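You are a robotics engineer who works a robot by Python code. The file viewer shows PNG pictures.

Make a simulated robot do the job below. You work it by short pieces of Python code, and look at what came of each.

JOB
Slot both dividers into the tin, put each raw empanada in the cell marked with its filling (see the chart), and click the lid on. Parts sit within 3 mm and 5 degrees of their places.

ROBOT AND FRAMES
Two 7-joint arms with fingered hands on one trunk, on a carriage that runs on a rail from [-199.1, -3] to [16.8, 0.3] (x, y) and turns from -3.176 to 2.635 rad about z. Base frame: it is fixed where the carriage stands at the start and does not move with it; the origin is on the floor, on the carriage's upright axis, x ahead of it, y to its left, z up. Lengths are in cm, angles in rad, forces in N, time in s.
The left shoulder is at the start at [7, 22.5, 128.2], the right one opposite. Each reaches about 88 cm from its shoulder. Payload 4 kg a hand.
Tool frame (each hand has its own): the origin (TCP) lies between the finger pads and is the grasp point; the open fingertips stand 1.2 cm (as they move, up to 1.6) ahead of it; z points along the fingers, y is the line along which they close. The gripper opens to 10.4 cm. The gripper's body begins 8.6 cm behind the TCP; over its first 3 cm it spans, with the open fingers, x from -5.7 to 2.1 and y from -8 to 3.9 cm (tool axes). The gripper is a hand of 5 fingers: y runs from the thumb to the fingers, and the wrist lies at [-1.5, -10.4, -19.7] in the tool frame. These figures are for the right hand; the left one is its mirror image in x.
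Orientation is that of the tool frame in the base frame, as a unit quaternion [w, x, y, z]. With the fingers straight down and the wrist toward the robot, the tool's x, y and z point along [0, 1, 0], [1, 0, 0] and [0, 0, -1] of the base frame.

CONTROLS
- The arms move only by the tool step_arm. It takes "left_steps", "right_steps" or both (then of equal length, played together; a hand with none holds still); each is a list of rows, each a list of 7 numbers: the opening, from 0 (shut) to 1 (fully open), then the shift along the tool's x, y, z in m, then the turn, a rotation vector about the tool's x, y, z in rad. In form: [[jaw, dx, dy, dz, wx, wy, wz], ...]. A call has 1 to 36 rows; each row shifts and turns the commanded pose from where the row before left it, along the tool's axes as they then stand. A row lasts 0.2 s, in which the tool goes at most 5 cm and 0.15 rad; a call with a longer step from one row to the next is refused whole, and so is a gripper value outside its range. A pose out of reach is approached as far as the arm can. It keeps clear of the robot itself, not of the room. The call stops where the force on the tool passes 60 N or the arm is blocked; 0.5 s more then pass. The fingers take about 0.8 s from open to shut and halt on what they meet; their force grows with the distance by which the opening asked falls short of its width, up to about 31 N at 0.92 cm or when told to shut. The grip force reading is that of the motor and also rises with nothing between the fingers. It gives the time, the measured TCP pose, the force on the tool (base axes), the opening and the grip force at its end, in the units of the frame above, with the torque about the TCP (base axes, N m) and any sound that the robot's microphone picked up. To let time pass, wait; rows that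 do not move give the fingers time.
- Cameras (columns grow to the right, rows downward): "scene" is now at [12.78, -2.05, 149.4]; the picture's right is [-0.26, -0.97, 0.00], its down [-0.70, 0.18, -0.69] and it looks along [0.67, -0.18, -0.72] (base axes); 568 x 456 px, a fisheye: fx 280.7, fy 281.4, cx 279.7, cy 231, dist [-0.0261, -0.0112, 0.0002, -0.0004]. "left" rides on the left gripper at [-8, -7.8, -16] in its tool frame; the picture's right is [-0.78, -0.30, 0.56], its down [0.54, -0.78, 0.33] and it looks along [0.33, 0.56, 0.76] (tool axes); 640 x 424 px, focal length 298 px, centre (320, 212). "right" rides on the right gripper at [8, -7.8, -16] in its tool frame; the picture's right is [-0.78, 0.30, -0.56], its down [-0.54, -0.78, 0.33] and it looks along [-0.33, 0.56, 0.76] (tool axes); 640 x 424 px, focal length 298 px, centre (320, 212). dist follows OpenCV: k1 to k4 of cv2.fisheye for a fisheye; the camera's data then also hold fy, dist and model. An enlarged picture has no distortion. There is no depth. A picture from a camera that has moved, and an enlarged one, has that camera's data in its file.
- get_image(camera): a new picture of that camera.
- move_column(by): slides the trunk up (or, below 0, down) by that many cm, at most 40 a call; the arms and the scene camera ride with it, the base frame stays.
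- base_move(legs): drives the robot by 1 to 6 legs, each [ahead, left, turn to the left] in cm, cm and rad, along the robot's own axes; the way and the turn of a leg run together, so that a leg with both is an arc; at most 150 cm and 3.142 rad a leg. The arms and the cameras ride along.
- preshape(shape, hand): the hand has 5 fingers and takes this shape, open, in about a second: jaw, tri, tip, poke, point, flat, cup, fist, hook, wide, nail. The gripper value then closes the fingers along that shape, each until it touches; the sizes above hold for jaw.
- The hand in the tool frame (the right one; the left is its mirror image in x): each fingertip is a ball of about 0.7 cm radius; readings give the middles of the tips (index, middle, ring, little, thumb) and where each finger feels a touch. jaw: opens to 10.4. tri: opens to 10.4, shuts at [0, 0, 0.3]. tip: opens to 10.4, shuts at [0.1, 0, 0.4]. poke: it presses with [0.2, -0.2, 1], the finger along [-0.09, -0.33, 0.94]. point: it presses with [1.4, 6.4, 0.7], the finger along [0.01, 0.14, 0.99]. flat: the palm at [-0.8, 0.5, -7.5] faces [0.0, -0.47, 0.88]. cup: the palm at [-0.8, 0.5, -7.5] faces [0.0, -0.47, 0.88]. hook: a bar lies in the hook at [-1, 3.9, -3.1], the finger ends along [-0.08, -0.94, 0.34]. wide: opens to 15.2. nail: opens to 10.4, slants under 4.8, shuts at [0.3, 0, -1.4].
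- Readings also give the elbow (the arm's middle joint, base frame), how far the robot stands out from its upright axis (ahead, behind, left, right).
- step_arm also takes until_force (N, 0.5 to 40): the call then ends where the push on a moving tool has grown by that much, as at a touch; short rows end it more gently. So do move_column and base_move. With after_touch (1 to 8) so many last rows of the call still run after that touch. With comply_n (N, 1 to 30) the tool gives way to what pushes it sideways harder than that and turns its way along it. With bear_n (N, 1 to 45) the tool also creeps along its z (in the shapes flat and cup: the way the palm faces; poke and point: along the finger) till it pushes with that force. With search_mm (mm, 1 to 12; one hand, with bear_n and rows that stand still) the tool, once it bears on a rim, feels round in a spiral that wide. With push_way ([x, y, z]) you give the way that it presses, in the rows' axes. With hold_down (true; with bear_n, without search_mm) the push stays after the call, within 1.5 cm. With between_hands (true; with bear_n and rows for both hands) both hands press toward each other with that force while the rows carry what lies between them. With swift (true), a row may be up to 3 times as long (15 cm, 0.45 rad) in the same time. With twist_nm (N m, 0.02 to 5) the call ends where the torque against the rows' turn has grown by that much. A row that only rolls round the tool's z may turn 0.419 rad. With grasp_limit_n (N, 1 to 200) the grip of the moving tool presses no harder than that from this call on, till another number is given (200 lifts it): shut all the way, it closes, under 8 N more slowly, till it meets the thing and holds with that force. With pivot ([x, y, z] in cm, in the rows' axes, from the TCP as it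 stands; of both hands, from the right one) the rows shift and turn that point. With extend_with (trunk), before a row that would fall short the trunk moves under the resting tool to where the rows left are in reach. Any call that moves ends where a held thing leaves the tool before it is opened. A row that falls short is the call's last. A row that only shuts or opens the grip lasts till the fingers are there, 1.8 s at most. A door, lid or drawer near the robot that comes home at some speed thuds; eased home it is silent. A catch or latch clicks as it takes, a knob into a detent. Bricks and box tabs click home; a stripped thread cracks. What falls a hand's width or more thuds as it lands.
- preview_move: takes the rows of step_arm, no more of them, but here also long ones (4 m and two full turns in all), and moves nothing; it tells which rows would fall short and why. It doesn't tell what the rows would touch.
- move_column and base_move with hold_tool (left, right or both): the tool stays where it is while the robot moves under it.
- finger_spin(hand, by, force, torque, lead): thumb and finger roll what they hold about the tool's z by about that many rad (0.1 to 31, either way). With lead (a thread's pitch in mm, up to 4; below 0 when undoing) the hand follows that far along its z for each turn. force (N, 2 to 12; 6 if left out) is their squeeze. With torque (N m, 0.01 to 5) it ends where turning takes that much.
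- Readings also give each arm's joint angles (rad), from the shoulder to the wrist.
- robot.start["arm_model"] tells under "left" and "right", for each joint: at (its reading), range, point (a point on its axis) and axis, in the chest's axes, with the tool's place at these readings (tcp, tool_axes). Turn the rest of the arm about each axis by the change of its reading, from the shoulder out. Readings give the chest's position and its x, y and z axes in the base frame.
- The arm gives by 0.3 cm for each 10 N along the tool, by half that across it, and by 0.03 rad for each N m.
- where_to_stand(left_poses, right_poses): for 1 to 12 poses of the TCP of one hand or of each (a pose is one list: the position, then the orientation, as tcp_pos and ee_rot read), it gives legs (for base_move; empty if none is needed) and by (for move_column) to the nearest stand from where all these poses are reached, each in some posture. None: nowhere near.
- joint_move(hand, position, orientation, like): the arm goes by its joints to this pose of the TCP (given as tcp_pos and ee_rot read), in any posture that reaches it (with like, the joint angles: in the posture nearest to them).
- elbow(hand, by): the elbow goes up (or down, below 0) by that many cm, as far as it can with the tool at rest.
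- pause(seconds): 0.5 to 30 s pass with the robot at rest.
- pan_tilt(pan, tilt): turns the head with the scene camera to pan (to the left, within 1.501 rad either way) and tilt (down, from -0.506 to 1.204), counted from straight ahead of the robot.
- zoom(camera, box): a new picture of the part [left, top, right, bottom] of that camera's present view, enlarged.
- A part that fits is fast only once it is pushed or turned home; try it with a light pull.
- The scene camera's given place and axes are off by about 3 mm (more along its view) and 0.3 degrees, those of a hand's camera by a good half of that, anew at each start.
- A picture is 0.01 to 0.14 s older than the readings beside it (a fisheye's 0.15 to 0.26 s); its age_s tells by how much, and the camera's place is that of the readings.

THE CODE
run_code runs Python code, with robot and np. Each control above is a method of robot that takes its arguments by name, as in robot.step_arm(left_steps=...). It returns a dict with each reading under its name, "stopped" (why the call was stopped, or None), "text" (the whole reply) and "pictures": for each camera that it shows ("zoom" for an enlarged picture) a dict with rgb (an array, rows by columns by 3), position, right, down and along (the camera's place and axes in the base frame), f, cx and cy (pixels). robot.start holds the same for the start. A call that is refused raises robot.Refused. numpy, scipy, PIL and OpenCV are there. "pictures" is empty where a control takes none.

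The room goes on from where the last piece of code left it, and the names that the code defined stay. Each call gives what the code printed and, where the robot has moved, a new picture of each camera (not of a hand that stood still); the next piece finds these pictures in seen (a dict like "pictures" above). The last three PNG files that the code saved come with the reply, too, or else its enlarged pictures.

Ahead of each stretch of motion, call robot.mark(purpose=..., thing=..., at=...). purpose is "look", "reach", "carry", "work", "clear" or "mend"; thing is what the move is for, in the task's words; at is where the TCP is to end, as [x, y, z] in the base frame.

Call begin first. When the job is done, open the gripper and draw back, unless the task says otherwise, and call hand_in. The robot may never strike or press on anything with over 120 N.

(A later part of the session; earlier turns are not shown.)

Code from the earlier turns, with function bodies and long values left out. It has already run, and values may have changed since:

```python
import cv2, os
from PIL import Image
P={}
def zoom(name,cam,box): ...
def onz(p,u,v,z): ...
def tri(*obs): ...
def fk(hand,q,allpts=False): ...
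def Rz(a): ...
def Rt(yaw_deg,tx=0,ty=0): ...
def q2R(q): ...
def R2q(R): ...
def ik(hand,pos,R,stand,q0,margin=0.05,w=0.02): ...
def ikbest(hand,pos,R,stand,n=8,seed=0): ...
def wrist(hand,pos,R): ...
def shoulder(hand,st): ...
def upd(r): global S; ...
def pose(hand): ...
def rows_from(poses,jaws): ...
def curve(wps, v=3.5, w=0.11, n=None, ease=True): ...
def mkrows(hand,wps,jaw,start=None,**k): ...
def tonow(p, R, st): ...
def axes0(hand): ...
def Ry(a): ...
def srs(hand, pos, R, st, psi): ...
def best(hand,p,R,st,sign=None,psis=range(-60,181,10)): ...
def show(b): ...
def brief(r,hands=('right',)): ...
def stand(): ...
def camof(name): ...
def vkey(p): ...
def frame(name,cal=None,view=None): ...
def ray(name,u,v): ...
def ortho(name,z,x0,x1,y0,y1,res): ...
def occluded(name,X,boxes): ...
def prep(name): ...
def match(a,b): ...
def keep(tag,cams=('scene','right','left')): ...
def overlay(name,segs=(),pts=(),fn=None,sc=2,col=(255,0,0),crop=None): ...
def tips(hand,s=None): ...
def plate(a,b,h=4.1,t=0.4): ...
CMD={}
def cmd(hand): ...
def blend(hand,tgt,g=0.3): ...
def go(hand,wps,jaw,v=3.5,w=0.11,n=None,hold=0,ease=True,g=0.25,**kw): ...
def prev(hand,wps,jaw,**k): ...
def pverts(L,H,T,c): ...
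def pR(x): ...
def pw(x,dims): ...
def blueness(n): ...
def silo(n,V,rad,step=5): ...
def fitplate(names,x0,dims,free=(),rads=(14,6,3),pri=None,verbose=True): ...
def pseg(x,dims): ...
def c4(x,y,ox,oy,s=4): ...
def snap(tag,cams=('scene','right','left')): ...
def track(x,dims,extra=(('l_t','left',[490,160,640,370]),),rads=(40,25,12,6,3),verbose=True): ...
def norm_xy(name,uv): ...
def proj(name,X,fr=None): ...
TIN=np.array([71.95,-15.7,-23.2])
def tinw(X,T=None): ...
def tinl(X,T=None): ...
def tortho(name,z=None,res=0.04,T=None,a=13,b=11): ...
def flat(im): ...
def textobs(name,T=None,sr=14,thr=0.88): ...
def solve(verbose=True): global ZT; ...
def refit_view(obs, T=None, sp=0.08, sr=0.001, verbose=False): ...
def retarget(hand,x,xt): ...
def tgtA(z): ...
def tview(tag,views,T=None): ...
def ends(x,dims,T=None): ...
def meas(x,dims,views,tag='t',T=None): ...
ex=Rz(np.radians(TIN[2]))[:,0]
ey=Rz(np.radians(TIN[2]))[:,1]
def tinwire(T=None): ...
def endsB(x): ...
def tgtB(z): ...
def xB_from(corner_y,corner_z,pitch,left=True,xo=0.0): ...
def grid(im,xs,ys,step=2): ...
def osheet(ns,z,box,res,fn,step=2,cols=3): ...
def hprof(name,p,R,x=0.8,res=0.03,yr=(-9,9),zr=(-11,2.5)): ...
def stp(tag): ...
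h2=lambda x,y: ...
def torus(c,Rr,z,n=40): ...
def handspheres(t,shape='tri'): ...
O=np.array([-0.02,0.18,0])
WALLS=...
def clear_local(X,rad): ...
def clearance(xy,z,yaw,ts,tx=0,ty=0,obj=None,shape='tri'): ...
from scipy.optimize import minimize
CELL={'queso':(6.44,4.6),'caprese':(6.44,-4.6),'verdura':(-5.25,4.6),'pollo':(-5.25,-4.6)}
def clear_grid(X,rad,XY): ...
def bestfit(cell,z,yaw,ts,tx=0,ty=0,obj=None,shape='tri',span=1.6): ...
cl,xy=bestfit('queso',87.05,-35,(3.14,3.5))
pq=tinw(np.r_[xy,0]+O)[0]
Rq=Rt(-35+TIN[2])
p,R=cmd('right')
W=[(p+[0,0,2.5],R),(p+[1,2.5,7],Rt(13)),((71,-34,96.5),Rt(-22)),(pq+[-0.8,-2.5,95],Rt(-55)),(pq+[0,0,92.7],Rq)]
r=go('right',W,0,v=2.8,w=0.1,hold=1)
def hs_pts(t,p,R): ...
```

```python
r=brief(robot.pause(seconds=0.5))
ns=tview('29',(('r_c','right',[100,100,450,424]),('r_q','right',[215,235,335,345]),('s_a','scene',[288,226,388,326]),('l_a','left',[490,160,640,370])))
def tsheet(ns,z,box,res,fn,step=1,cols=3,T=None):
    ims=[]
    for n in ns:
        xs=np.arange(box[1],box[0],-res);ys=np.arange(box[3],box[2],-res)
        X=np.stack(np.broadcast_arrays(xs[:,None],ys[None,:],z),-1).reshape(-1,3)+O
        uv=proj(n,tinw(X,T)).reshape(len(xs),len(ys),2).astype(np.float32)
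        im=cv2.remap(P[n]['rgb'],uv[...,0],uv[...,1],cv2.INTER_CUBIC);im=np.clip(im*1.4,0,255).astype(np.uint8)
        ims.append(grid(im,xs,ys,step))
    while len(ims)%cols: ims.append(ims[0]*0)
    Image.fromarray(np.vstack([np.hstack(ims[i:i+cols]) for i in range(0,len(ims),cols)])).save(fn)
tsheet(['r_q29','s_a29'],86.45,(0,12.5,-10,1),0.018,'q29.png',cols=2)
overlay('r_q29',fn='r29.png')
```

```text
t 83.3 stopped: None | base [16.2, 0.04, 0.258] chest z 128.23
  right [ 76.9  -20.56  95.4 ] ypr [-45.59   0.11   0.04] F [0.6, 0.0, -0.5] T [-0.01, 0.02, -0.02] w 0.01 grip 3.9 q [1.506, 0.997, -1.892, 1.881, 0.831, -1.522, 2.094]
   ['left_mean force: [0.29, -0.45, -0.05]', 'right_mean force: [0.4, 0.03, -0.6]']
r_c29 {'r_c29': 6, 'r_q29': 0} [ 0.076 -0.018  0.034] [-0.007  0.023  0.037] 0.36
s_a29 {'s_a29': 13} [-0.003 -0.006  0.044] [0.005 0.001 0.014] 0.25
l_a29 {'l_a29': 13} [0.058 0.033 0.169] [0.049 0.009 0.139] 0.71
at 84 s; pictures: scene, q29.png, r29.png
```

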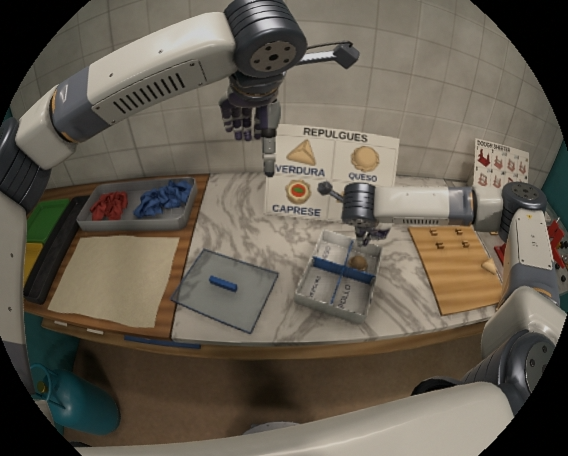

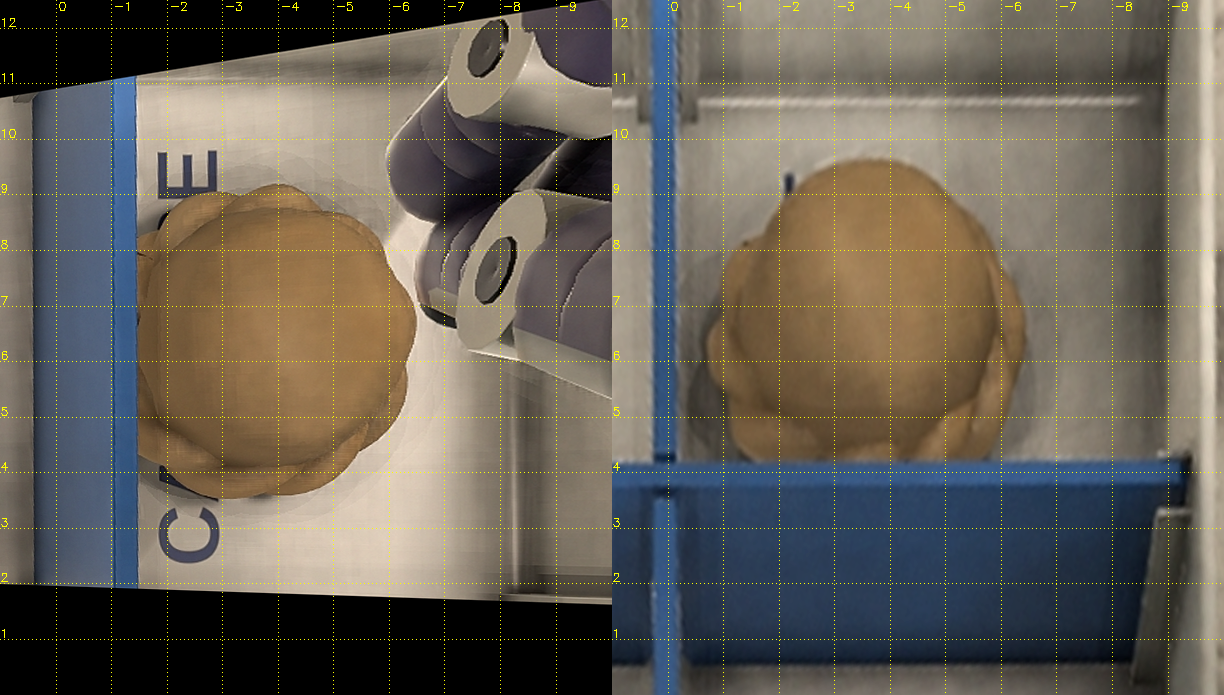

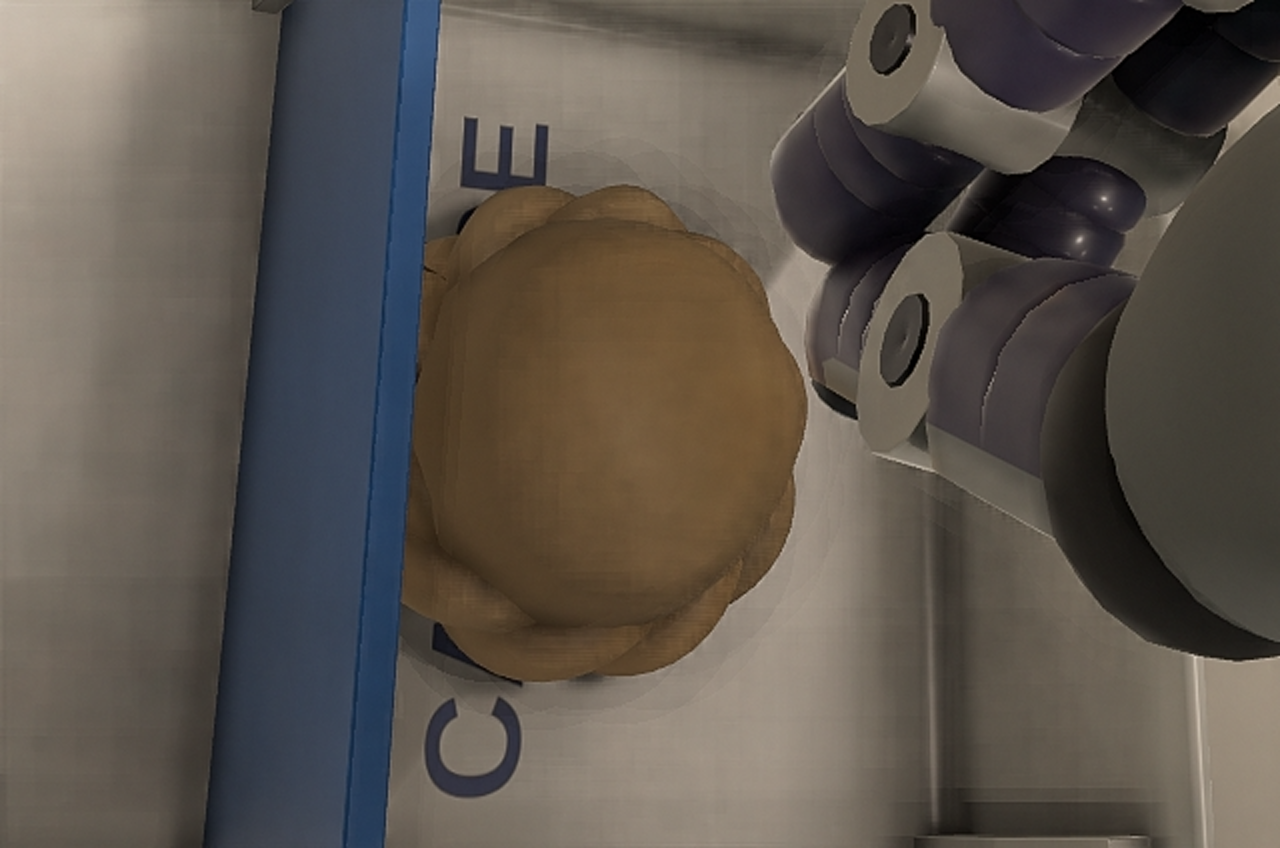

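```python
qc=np.array([6.33,-3.58])
res=[]
for yaw in list(range(-50,-19,3))+list(range(30,61,3)):
  for tx in (-3,0,3):
    for ty in (-6,0,6):
        R=Rt(yaw,tx,ty)
        for ox in (-0.3,-0.15,0,0.15,0.3):
            for oy in (-0.15,0,0.15):
                xy=qc+ox*R[:2,0]+oy*R[:2,1]
                res.append((clearance(xy,86.85,yaw,(3.62+abs(oy),),tx,ty),yaw,tx,ty,ox,oy))
res.sort(reverse=True)
for x in res[:10]: print(np.round(x,2))
print([np.round(x,2).tolist() for x in res if x[2]==0 and x[3]==0][:8])
print([np.round(x,2).tolist() for x in res if x[4]==0 and x[5]==0][:8])
```

```text
[  0.05 -32.     0.     0.    -0.3    0.  ]
[  0.03 -35.     3.     0.    -0.3    0.  ]
[ -0.01 -32.     0.     0.    -0.15   0.  ]
[ -0.01 -32.    -3.     0.    -0.3    0.15]
[ -0.03 -32.     3.     0.    -0.3    0.  ]
[ -0.04 -35.     0.     0.    -0.3    0.15]
[ -0.04 -32.     3.     0.    -0.15  -0.15]
[ -0.04 -35.     3.     0.    -0.3    0.15]
[ -0.05 -32.    -3.     6.     0.15   0.15]
[ -0.05 -32.    -3.     6.     0.     0.15]
[[0.05, -32.0, 0.0, 0.0, -0.3, 0.0], [-0.01, -32.0, 0.0, 0.0, -0.15, 0.0], [-0.04, -35.0, 0.0, 0.0, -0.3, 0.15], [-0.06, -32.0, 0.0, 0.0, -0.3, 0.15], [-0.08, -35.0, 0.0, 0.0, -0.3, 0.0], [-0.08, -29.0, 0.0, 0.0, -0.3, 0.0], [-0.13, -32.0, 0.0, 0.0, -0.15, -0.15], [-0.14, -32.0, 0.0, 0.0, 0.0, 0.0]]
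[[-0.05, -29.0, -3.0, 0.0, 0.0, 0.0], [-0.1, -32.0, -3.0, 6.0, 0.0, 0.0], [-0.1, -35.0, 0.0, 6.0, 0.0, 0.0], [-0.14, -32.0, 0.0, 0.0, 0.0, 0.0], [-0.14, -32.0, 0.0, 6.0, 0.0, 0.0], [-0.15, -35.0, -3.0, 6.0, 0.0, 0.0], [-0.17, -29.0, 0.0, 6.0, 0.0, 0.0], [-0.19, -32.0, 3.0, 0.0, 0.0, 0.0]]
at 84 s; pictures: none, as the robot has not moved
```

```python
CMD['right']=(np.array([76.82,-20.63,95.45]),Rt(-45.63))
Rl=Rt(-32,-1,0);xy=qc-0.25*Rl[:2,0]-0.0*Rl[:2,1]
pg=tinw(np.r_[xy,0]+O)[0];Rg=Rt(-32+TIN[2],-1,0);print(pg)
robot.mark(purpose='mend',thing='queso empanada',at=list(map(float,pg+[0,0,86.9])))
rows=mkrows('right',[(pg+[0,0,91.9],Rg)],0.55,start=cmd('right'),n=5)
r=brief(robot.step_arm(right_steps=rows+[[.55,0,0,0,0,0,0]]*2));CMD['right']=(pg+[0,0,91.9],Rg)
print(r['right_fingertips'])
ns=tview('30',(('r_c','right',[60,100,450,424]),('r_q','right',[215,195,385,365]),('s_a','scene',[288,226,388,326])))
def cam2tcp(name):
    # tool pose from the hand camera's pose as refitted on the tin's lettering
    p=P[name];o,M=frame(name,cal=np.zeros(6));
    Mt=np.array([[-0.7768,0.2959,-0.5558],[-0.5341,-0.7772,0.3327],[-0.3336,0.5553,0.7618]]).T
    R=M@Mt.T;return o-R@np.array([7.96,-7.76,-16.08]),R
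pc,Rc=cam2tcp('r_c30');print('tcp by camera',pc,'local',tinl(pc)-O,'wanted',xy)
overlay('r_q30',[tinw(torus(qc,2.83,86.3)+O)],[list(t*[1,1,0]+[0,0,86.45])+[.62] for t in tips('right')[[0,1,4]]]+[list(t)+[.62] for t in tips('right')[[0,1,4]]],fn='r30.png')
```

```text
[ 76.205 -21.454   0.   ]
t 85.2 stopped: None | base [16.2, 0.04, 0.258] chest z 128.45
  right [ 76.16 -21.35  91.92] ypr [-55.3   -0.8   -0.13] F [-0.4, 0.0, 0.5] T [0.0, 0.01, 0.03] w 5.69 grip 0.0 q [1.426, 0.942, -1.901, 1.813, 0.833, -1.567, 2.265]
   ["right joints allow a turn about the tool's z of: [1.222, -1.571]", 'left_mean force: [-0.1, -0.15, -0.16]', 'right_mean force: [0.13, 0.17, 0.0]']
[[0.95, 3.5, 0.39], [-0.94, 3.64, 0.35], [-2.51, -0.71, -5.44], [-3.57, -0.79, -6.25], [0.0, -3.81, 0.32]]
r_c30 {'r_c30': 5, 'r_q30': 0} [-0.056 -0.048  0.035] [ 0.007 -0.005  0.004] 0.36
s_a30 {'s_a30': 13} [ 0.001 -0.008  0.045] [0.001 0.002 0.011] 0.22
tcp by camera [ 76.184 -21.247  91.996] local [[ 6.097 -3.611 91.996]] wanted [ 6.198 -3.792]
at 85 s; pictures: scene, right, r30.png
```

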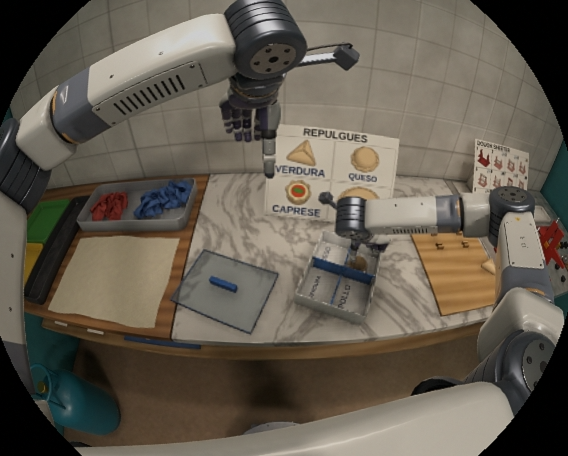

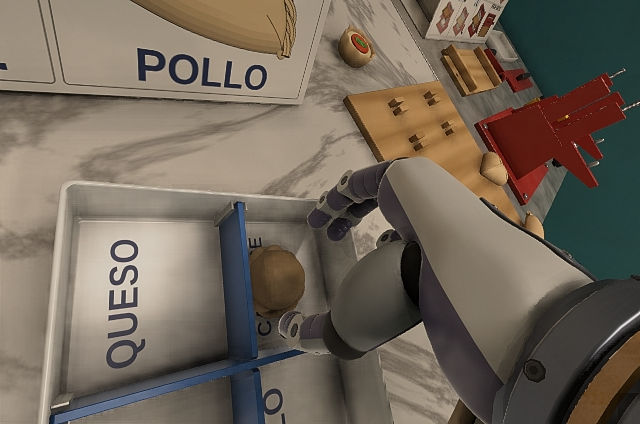

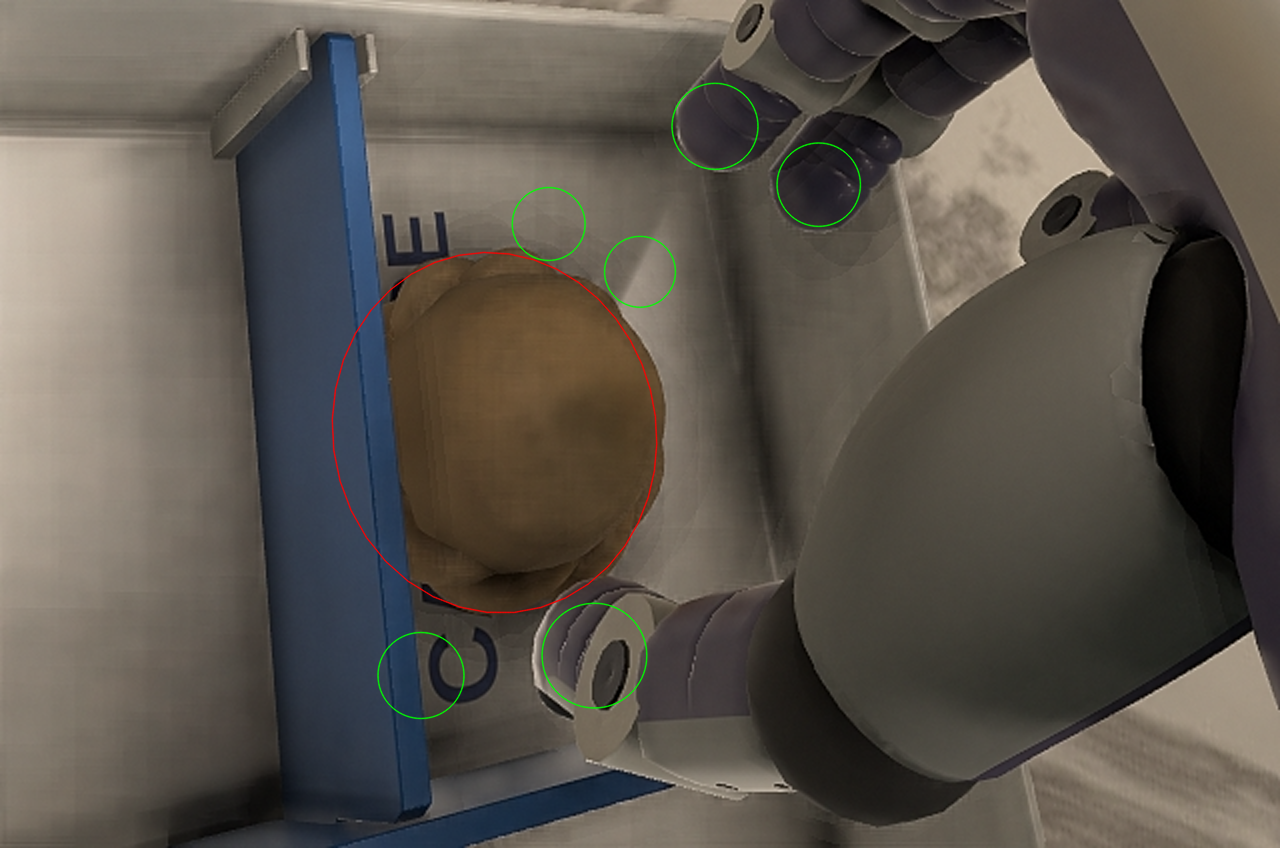

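```python
corr=0.09*ex-0.13*ey
r=go('right',[(pg+corr+[0,0,90.9],Rg),(pg+corr+[0,0,88.0],Rg)],0.55,v=1.0,g=0,until_force=3)
if not r['stopped']:
    r=go('right',[(pg+corr+[0,0,86.5],Rg)],0.55,n=6,ease=False,hold=2,g=0,until_force=3)
print(r['right_fingertips'])
ns=tview('31',(('r_c','right',[0,100,400,424]),('r_q','right',[215,175,405,375]),('s_a','scene',[288,226,388,326])))
overlay('r_q31',fn='r31.png');overlay('s_a31',fn='s31.png')
```

```text
t 87.4 stopped: None | base [16.2, 0.04, 0.258] chest z 128.31
  right [ 76.33 -21.49  88.05] ypr [-55.2   -0.8   -0.13] F [-0.4, 0.8, -0.4] T [0.02, 0.0, -0.02] w 5.69 grip 0.0 q [1.37, 0.906, -1.939, 1.744, 0.796, -1.494, 2.302]
   ["right joints allow a turn about the tool's z of: [1.222, -1.571]"]
t 89.4 stopped: stopped in row 7 (right hand): the force on the tool changed by as much as was asked; the commanded pose now lies on the row's line, as far along as the tool got | base [16.2, 0.04, 0.258] chest z 128.32
  right [ 76.24 -21.57  86.81] ypr [-55.2   -0.69  -0.1 ] F [-0.9, 0.2, 0.2] T [-0.03, 0.0, 0.0] w 5.7 grip 0.0 q [1.344, 0.892, -1.937, 1.721, 0.782, -1.478, 2.311]
   ["right joints allow a turn about the tool's z of: [1.222, -1.571]", "stopped in row 7 (right hand): the force on the tool changed by as much as was asked; the commanded pose now lies on the row's line, as far along as the tool got"]
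[[0.95, 3.5, 0.39], [-0.94, 3.64, 0.35], [-2.51, -0.71, -5.44], [-3.57, -0.79, -6.25], [0.0, -3.81, 0.32]]
r_c31 {'r_c31': 5, 'r_q31': 0} [-0.026 -0.001 -0.067] [ 0.001 -0.009 -0.003] 0.27
s_a31 {'s_a31': 13} [ 0.013 -0.016  0.068] [-0.007  0.01   0.017] 0.3
at 89 s; pictures: scene, right, r31.png, s31.png
```

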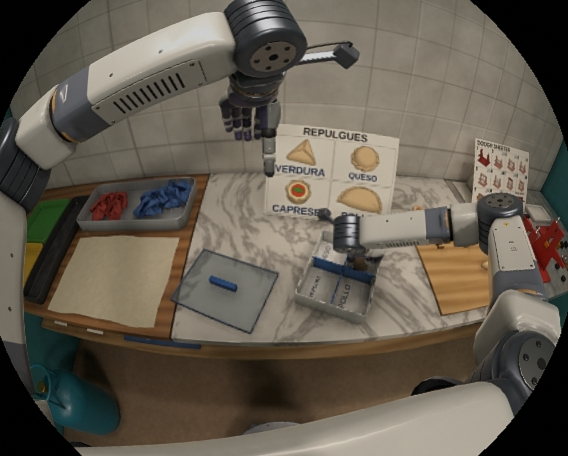

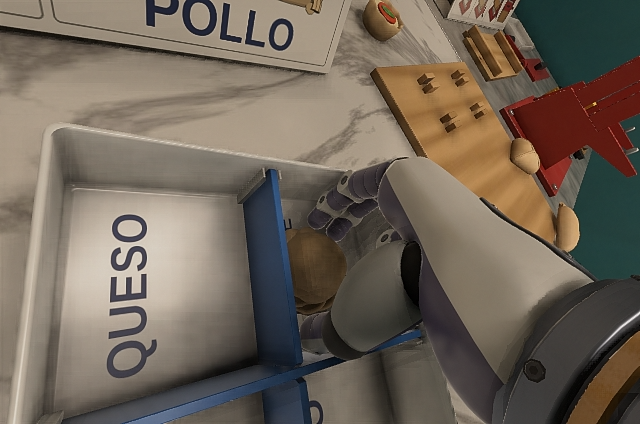

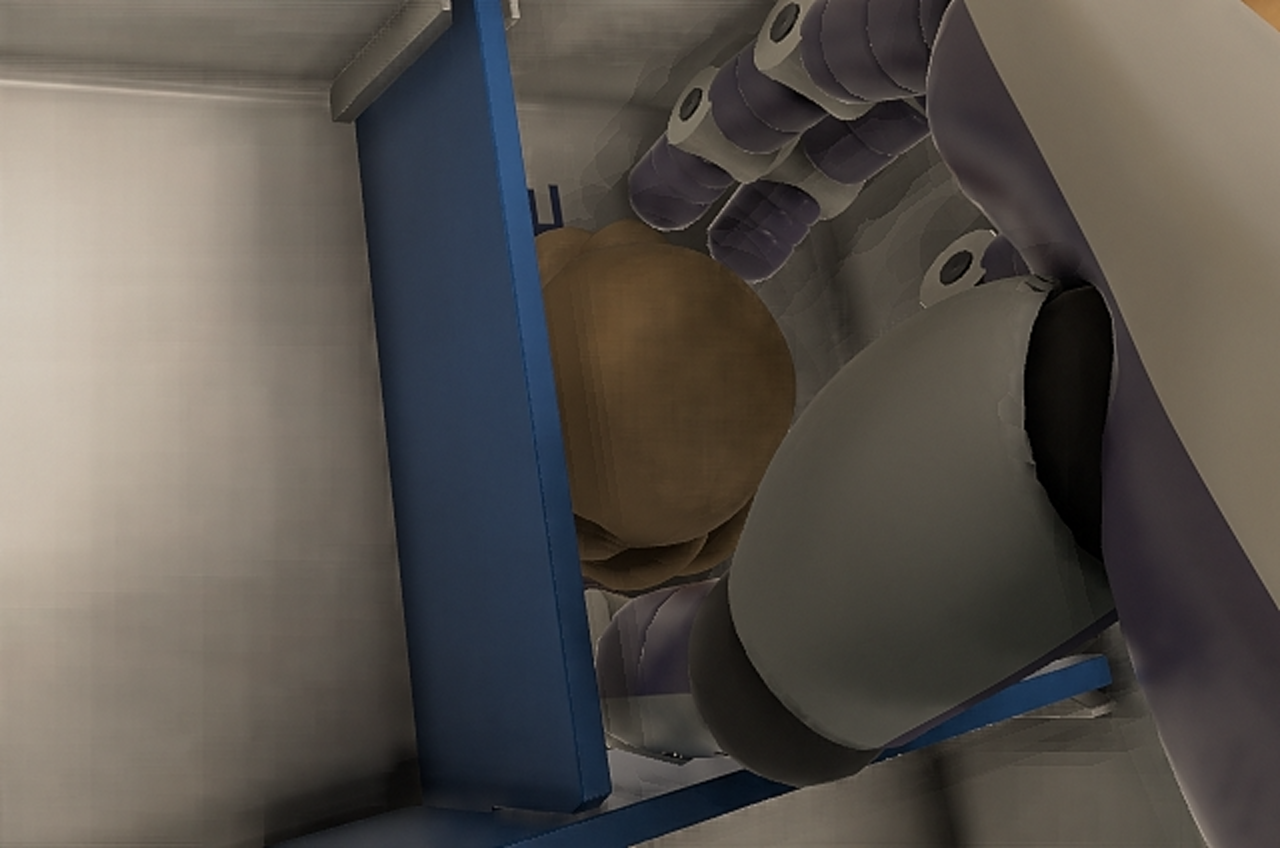

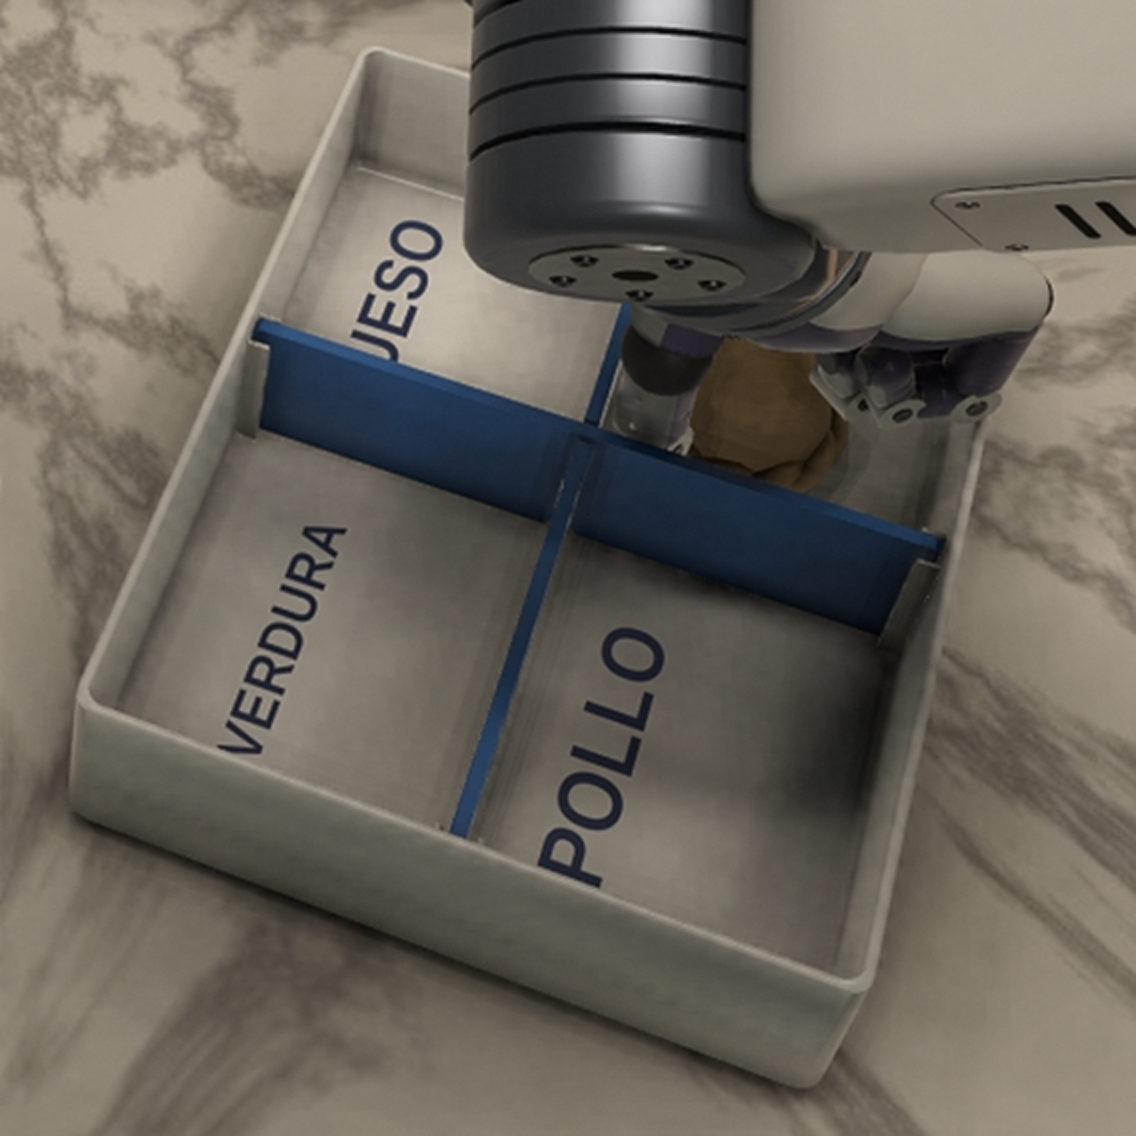

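```python
r=brief(robot.step_arm(right_steps=[[.55,0,0,0,0,0,0]]*2+[[0,0,0,0,0,0,0]]*3,bear_n=3,grasp_limit_n=5))
print(r['right_fingertips'])
p,R=pose('right');CMD['right']=None
r=brief(robot.step_arm(right_steps=[[0,0,0,-0.003,0,0,0]]*2+[[0]*7]))
print(r['right_fingertips'])
zoom('r_q32','right',[215,175,405,375])
r=brief(robot.pause(seconds=1.0));print(r['right_fingertips'])
zoom('r_q33','right',[215,175,405,375])
Image.fromarray(np.clip(np.hstack([P['r_q32']['rgb'],P['r_q33']['rgb']])*1.6,0,255).astype(np.uint8)).save('q33.png')
```

```text
t 91.2 stopped: None | base [16.2, 0.04, 0.258] chest z 128.3
  right [ 76.22 -21.56  86.77] ypr [-55.31  -0.72   0.01] F [-0.1, -0.9, 3.6] T [0.11, 0.03, -0.01] w 4.9 grip 4.7 q [1.342, 0.892, -1.936, 1.719, 0.782, -1.477, 2.311]
   ["right joints allow a turn about the tool's z of: [1.222, -1.571]", 'left_mean force: [-0.01, 0.08, -0.07]', 'right_mean force: [-0.17, 0.57, 2.93]', 'right_touch: [[0.81, 2.6, 0.52], [-0.66, 2.47, 0.5], -, -, [0.17, -3.31, 0.69]]']
[[0.87, 3.13, 0.37], [-0.92, 3.02, 0.36], [-2.49, -0.62, -6.17], [-3.62, -0.84, -6.8], [0.02, -3.45, 0.24]]
t 92.2 stopped: None | base [16.2, 0.04, 0.258] chest z 128.26
  right [ 76.22 -21.39  87.17] ypr [-55.3   -0.8   -0.13] F [-0.4, -1.1, 1.6] T [0.04, 0.0, 0.0] w 4.33 grip 5.0 q [1.349, 0.895, -1.93, 1.73, 0.784, -1.489, 2.307]
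   ["right joints allow a turn about the tool's z of: [1.222, -1.571]", 'right_touch: [[0.83, 2.42, 0.8], [-0.54, 2.44, 0.95], -, -, [-0.03, -2.6, 0.75]]']
[[0.91, 2.72, 0.35], [-0.91, 2.82, 0.38], [-2.53, -0.45, -6.36], [-3.72, -0.64, -6.95], [-0.02, -3.03, 0.27]]
r_q32 (424, 640, 3) 631.0 341.2 78.4
t 93.2 stopped: None | base [16.2, 0.04, 0.258] chest z 128.26
  right [ 76.2  -21.38  87.17] ypr [-55.2   -0.8   -0.13] F [0.8, 0.2, 0.5] T [0.0, 0.02, 0.01] w 4.31 grip 5.4 q [1.349, 0.895, -1.93, 1.73, 0.785, -1.489, 2.307]
   ['left_mean force: [-0.1, 0.24, -0.21]', 'right_mean force: [0.06, -0.47, 1.02]', 'right_touch: [[0.78, 2.31, 0.88], [-0.48, 2.5, 0.94], -, -, [0.13, -2.6, 0.74]]']
[[0.91, 2.72, 0.35], [-0.88, 2.69, 0.44], [-2.53, -0.45, -6.36], [-3.72, -0.64, -6.95], [0.04, -3.0, 0.22]]
r_q33 (424, 640, 3) 631.0 341.2 78.4
at 93 s; pictures: scene, right, q33.png
```

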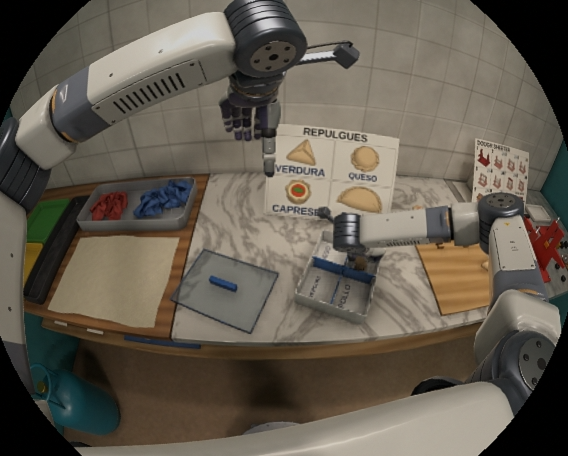

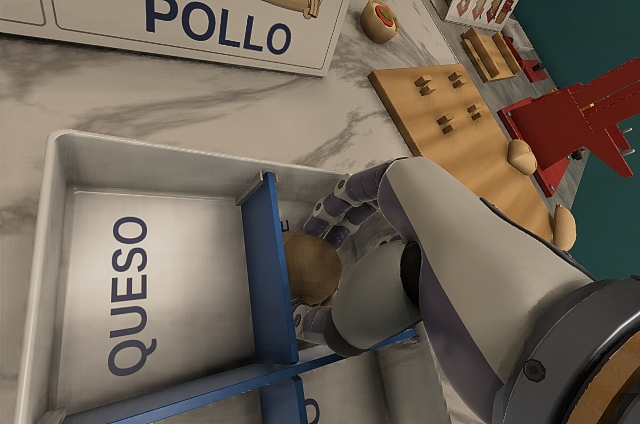

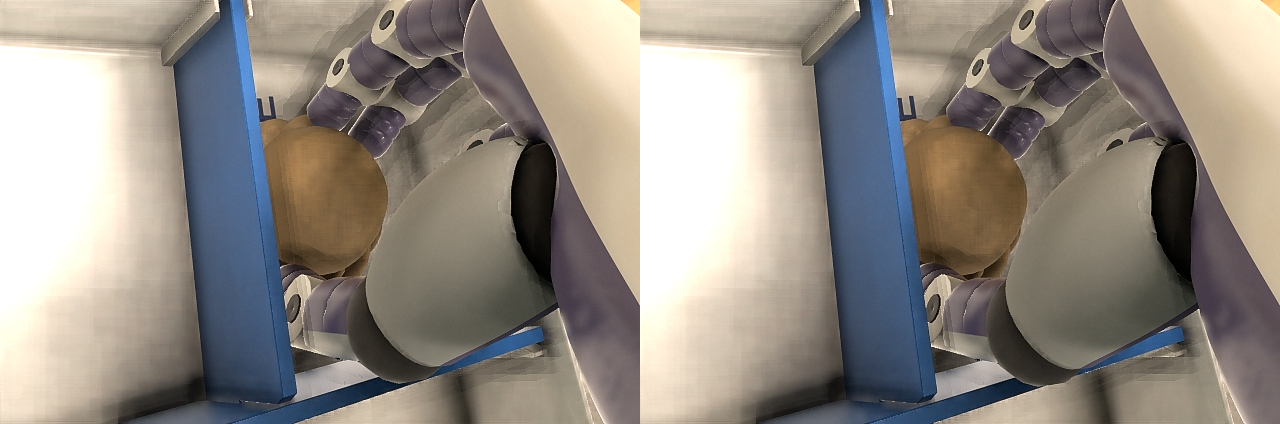

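```python
def normals(r,hand='right'):
    line=[l for l in r['text'].split('\n') if l.startswith(hand+'_touch')]
    if not line: print('   no touch');return
    T=eval(line[0].split(':',1)[1].replace('-,','None,').replace('-]','None]'))
    for nm,t,c in zip('imrlt',T,r[hand+'_fingertips']):
        if t is not None:
            d=np.array(t)-c;print('   ',nm,'tip',c,'touch',t,'down-angle',round(np.degrees(np.arctan2(d[2],np.hypot(d[0],d[1])))))
r=brief(robot.step_arm(right_steps=[[0,0,0,-0.0015,0,0,0]]*2+[[0]*7]*2));normals(r)
zoom('r_q34','right',[215,175,405,375])
Image.fromarray(np.clip(np.hstack([P['r_q33']['rgb'],P['r_q34']['rgb']])*1.6,0,255).astype(np.uint8)).save('q34.png')
```

```text
t 94.1 stopped: None | base [16.2, 0.04, 0.258] chest z 128.25
  right [ 76.33 -21.49  87.57] ypr [-55.2   -0.8   -0.13] F [-0.1, 0.3, -0.8] T [-0.02, -0.03, 0.0] w 4.07 grip 4.8 q [1.353, 0.902, -1.929, 1.738, 0.785, -1.494, 2.302]
   ["right joints allow a turn about the tool's z of: [1.222, -1.571]", 'left_mean force: [0.26, -0.01, 0.04]', 'right_mean force: [0.06, 0.03, -0.4]', 'right_touch: [[0.8, 2.18, 0.73], [-0.41, 2.34, 1.1], -, -, [-0.16, -2.38, 0.49]]']
    i tip [0.89, 2.57, 0.21] touch [0.8, 2.18, 0.73] down-angle 52
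    m tip [-0.88, 2.69, 0.44] touch [-0.41, 2.34, 1.1] down-angle 48
    t tip [-0.05, -2.89, 0.28] touch [-0.16, -2.38, 0.49] down-angle 22
r_q34 (424, 640, 3) 631.0 341.2 78.4
at 94 s; pictures: scene, right, q34.png
```

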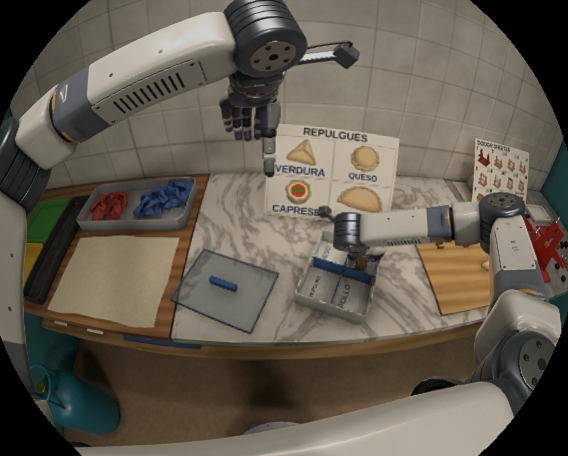

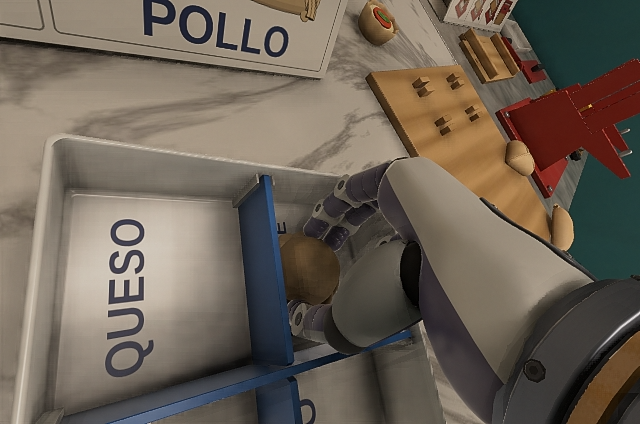

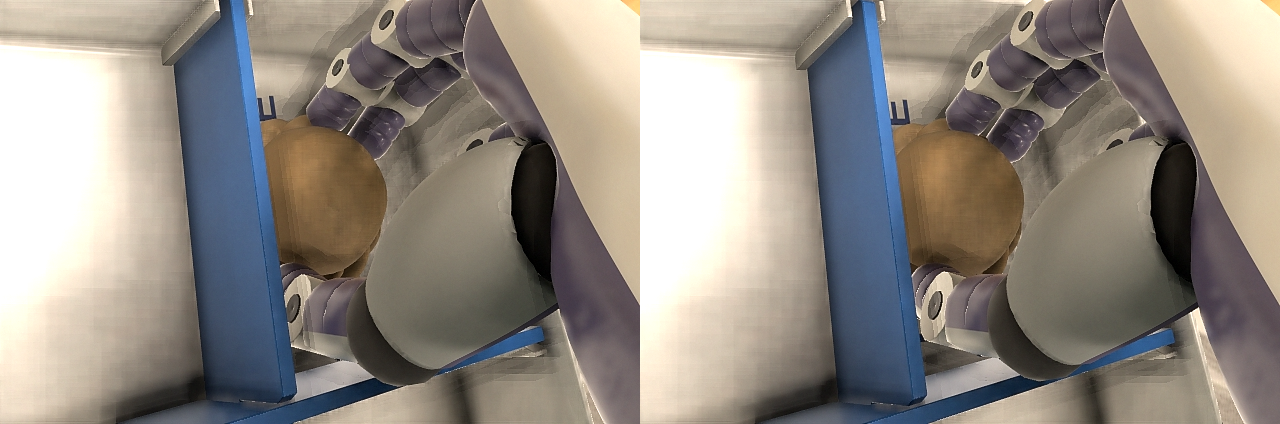

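```python
r=brief(robot.step_arm(right_steps=[[0,0,0,-0.002,0,0,0]]*2+[[0]*7]*2));normals(r)
zoom('r_q35','right',[215,175,405,375])
r=brief(robot.pause(seconds=1.5));normals(r)
zoom('r_q36','right',[215,175,405,375])
Image.fromarray(np.clip(np.hstack([P['r_q34']['rgb'][:,200:500],P['r_q35']['rgb'][:,200:500],P['r_q36']['rgb'][:,200:500]])*1.6,0,255).astype(np.uint8)).resize((1800,848)).save('q36.png')
```

```text
t 95.0 stopped: None | base [16.2, 0.04, 0.258] chest z 128.25
  right [ 76.26 -21.49  87.91] ypr [-55.3   -0.8   -0.13] F [0.7, 0.2, -0.2] T [-0.02, 0.02, -0.02] w 4.06 grip 4.9 q [1.358, 0.906, -1.925, 1.742, 0.789, -1.499, 2.297]
   ["right joints allow a turn about the tool's z of: [1.222, -1.571]", 'left_mean force: [-0.03, 0.08, 0.11]', 'right_mean force: [0.09, 0.02, -0.31]', 'right_touch: [[0.81, 2.03, 0.82], [-0.6, 2.38, 1.09], -, -, [-0.09, -2.39, 0.51]]']
    i tip [0.89, 2.57, 0.21] touch [0.81, 2.03, 0.82] down-angle 48
    m tip [-0.88, 2.69, 0.44] touch [-0.6, 2.38, 1.09] down-angle 57
    t tip [-0.05, -2.89, 0.28] touch [-0.09, -2.39, 0.51] down-angle 25
r_q35 (424, 640, 3) 631.0 341.2 78.4
t 96.5 stopped: None | base [16.2, 0.04, 0.258] chest z 128.25
  right [ 76.27 -21.48  87.9 ] ypr [-55.2   -0.8   -0.13] F [-0.5, -0.2, -0.6] T [0.01, -0.01, -0.01] w 4.08 grip 5.1 q [1.358, 0.906, -1.925, 1.742, 0.789, -1.499, 2.297]
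   ['left_mean force: [0.06, -0.01, 0.06]', 'right_mean force: [0.08, -0.14, -0.54]', 'right_touch: [[0.77, 2.11, 0.75], [-0.54, 2.39, 1.06], -, -, [0.0, -2.46, 0.53]]']
    i tip [0.89, 2.57, 0.21] touch [0.77, 2.11, 0.75] down-angle 49
    m tip [-0.88, 2.69, 0.44] touch [-0.54, 2.39, 1.06] down-angle 54
    t tip [0.0, -2.85, 0.4] touch [0.0, -2.46, 0.53] down-angle 18
r_q36 (424, 640, 3) 631.0 341.2 78.4
at 97 s; pictures: scene, right, q36.png
```

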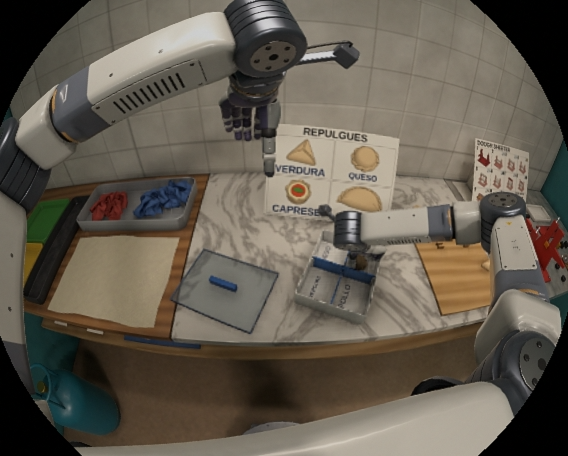

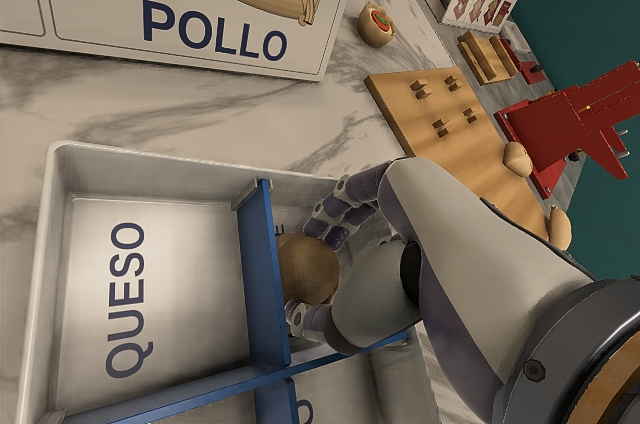

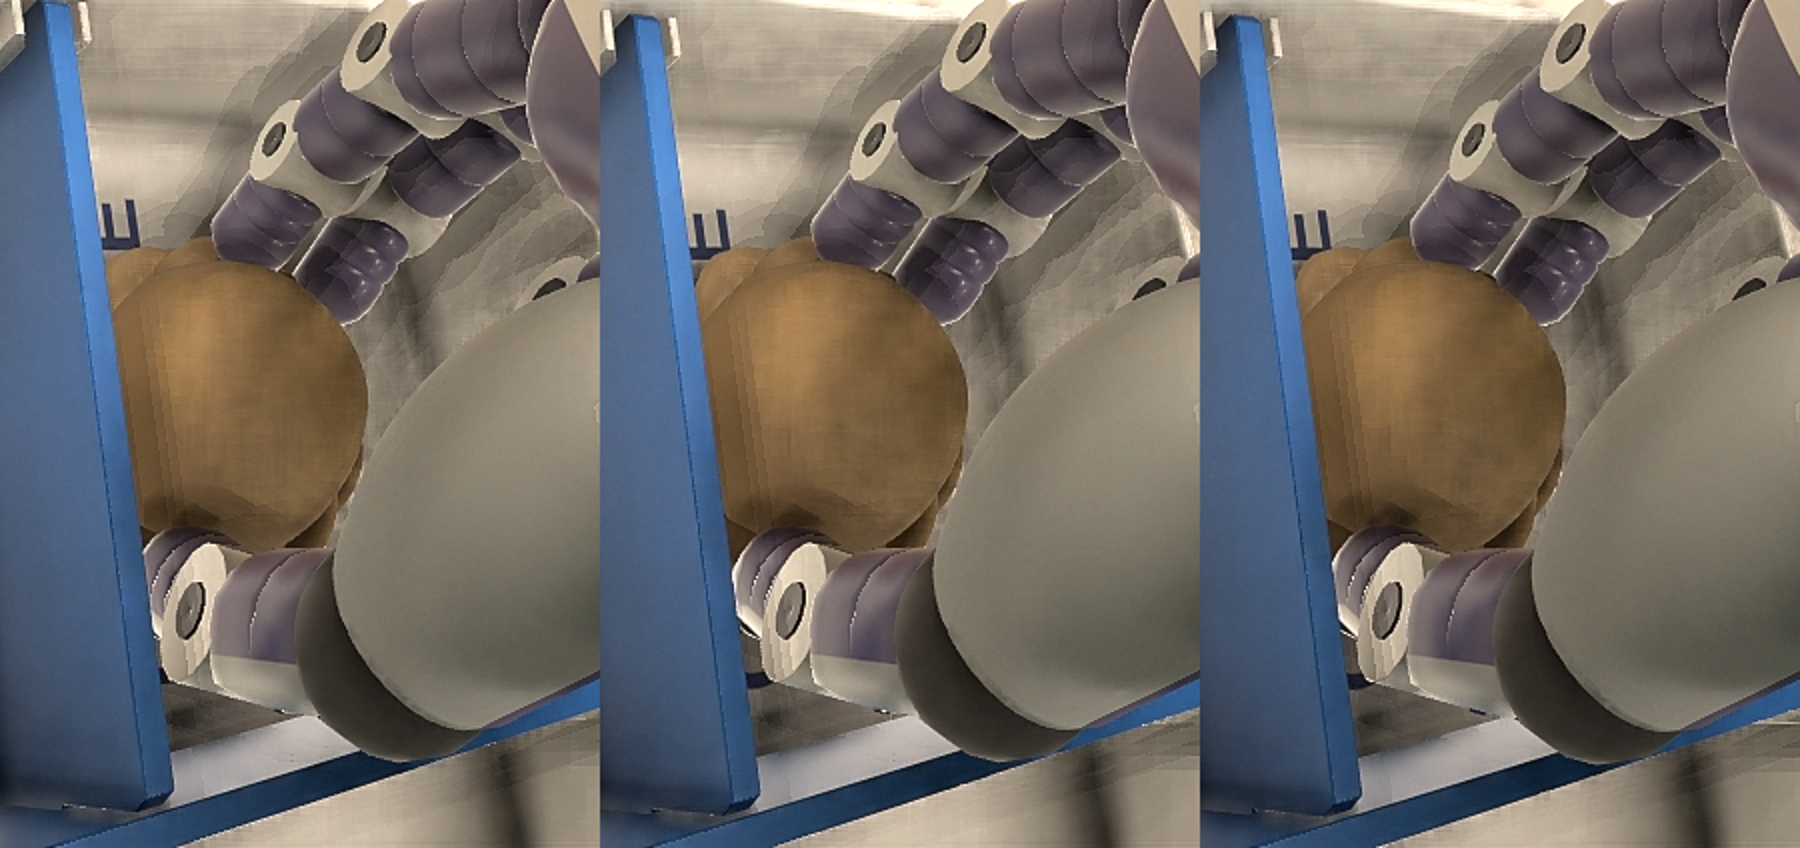

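```python
cl,xy=bestfit('queso',87.5,-34,(2.75,3.2),tx=-1);print(cl,xy)
pq=tinw(np.r_[xy,0]+O)[0];Rq=Rt(-34+TIN[2],-1,0)
CMD['right']=(np.array([76.27,-21.47,87.92]),Rt(-55.23,-0.8,0));p,R=cmd('right')
pq=pq+0.04*ex-0.06*ey
W=[(p*[1,1,0]+[0,0,91.0],R),(p*[1,1,0]+0.15*(pq-p*[1,1,0])+[0,0,92.4],R),(pq-0.15*(pq-p*[1,1,0])+[0,0,92.4],Rq),(pq+[0,0,91.0],Rq),(pq+[0,0,89.3],Rq)]
robot.mark(purpose='carry',thing='queso empanada',at=list(map(float,pq+[0,0,87.5])))
r=go('right',W,0,v=1.6,g=0);normals(r)
if not r['stopped']:
    r=go('right',[(pq+[0,0,87.1],Rq)],0,n=6,ease=False,hold=1,g=0,until_force=2.5);normals(r)
zoom('r_q37','right',[150,150,420,400])
```

```text
0.36620243347291903 [6.24  4.933]
t 99.4 stopped: None | base [16.2, 0.04, 0.258] chest z 128.5
  right [ 79.73 -13.45  89.29] ypr [-57.12  -0.98   0.07] F [0.2, 0.0, -0.8] T [0.0, 0.01, 0.03] w 4.08 grip 4.8 q [1.367, 0.668, -1.864, 1.548, 0.883, -1.578, 2.307]
   ["right joints allow a turn about the tool's z of: [1.222, -1.745]", 'right_touch: [[0.83, 2.11, 0.64], [-0.47, 2.39, 1.11], -, -, [0.03, -2.38, 0.5]]']
    i tip [0.89, 2.57, 0.21] touch [0.83, 2.11, 0.64] down-angle 43
    m tip [-0.88, 2.69, 0.44] touch [-0.47, 2.39, 1.11] down-angle 53
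    t tip [0.0, -2.85, 0.4] touch [0.03, -2.38, 0.5] down-angle 12
t 101.4 stopped: stopped in row 7 (right hand): the force on the tool changed by as much as was asked; the commanded pose now lies on the row's line, as far along as the tool got | base [16.2, 0.04, 0.258] chest z 128.5
  right [ 79.75 -13.59  87.51] ypr [-57.12  -0.83  -0.01] F [0.7, 0.4, 0.6] T [0.0, 0.04, -0.01] w 4.13 grip 4.6 q [1.328, 0.654, -1.864, 1.511, 0.86, -1.55, 2.313]
   ["right joints allow a turn about the tool's z of: [1.396, -1.745]", "stopped in row 7 (right hand): the force on the tool changed by as much as was asked; the commanded pose now lies on the row's line, as far along as the tool got", 'right_touch: [[0.83, 2.16, 0.85], [-0.51, 2.36, 1.06], -, -, [-0.1, -2.41, 0.51]]']
    i tip [0.97, 2.41, 0.35] touch [0.83, 2.16, 0.85] down-angle 60
    m tip [-0.88, 2.69, 0.44] touch [-0.51, 2.36, 1.06] down-angle 51
    t tip [-0.09, -2.95, 0.29] touch [-0.1, -2.41, 0.51] down-angle 22
r_q37 (424, 640, 3) 504.8 379.4 105.2
at 101 s; pictures: scene, right, 335_zoom.png
```

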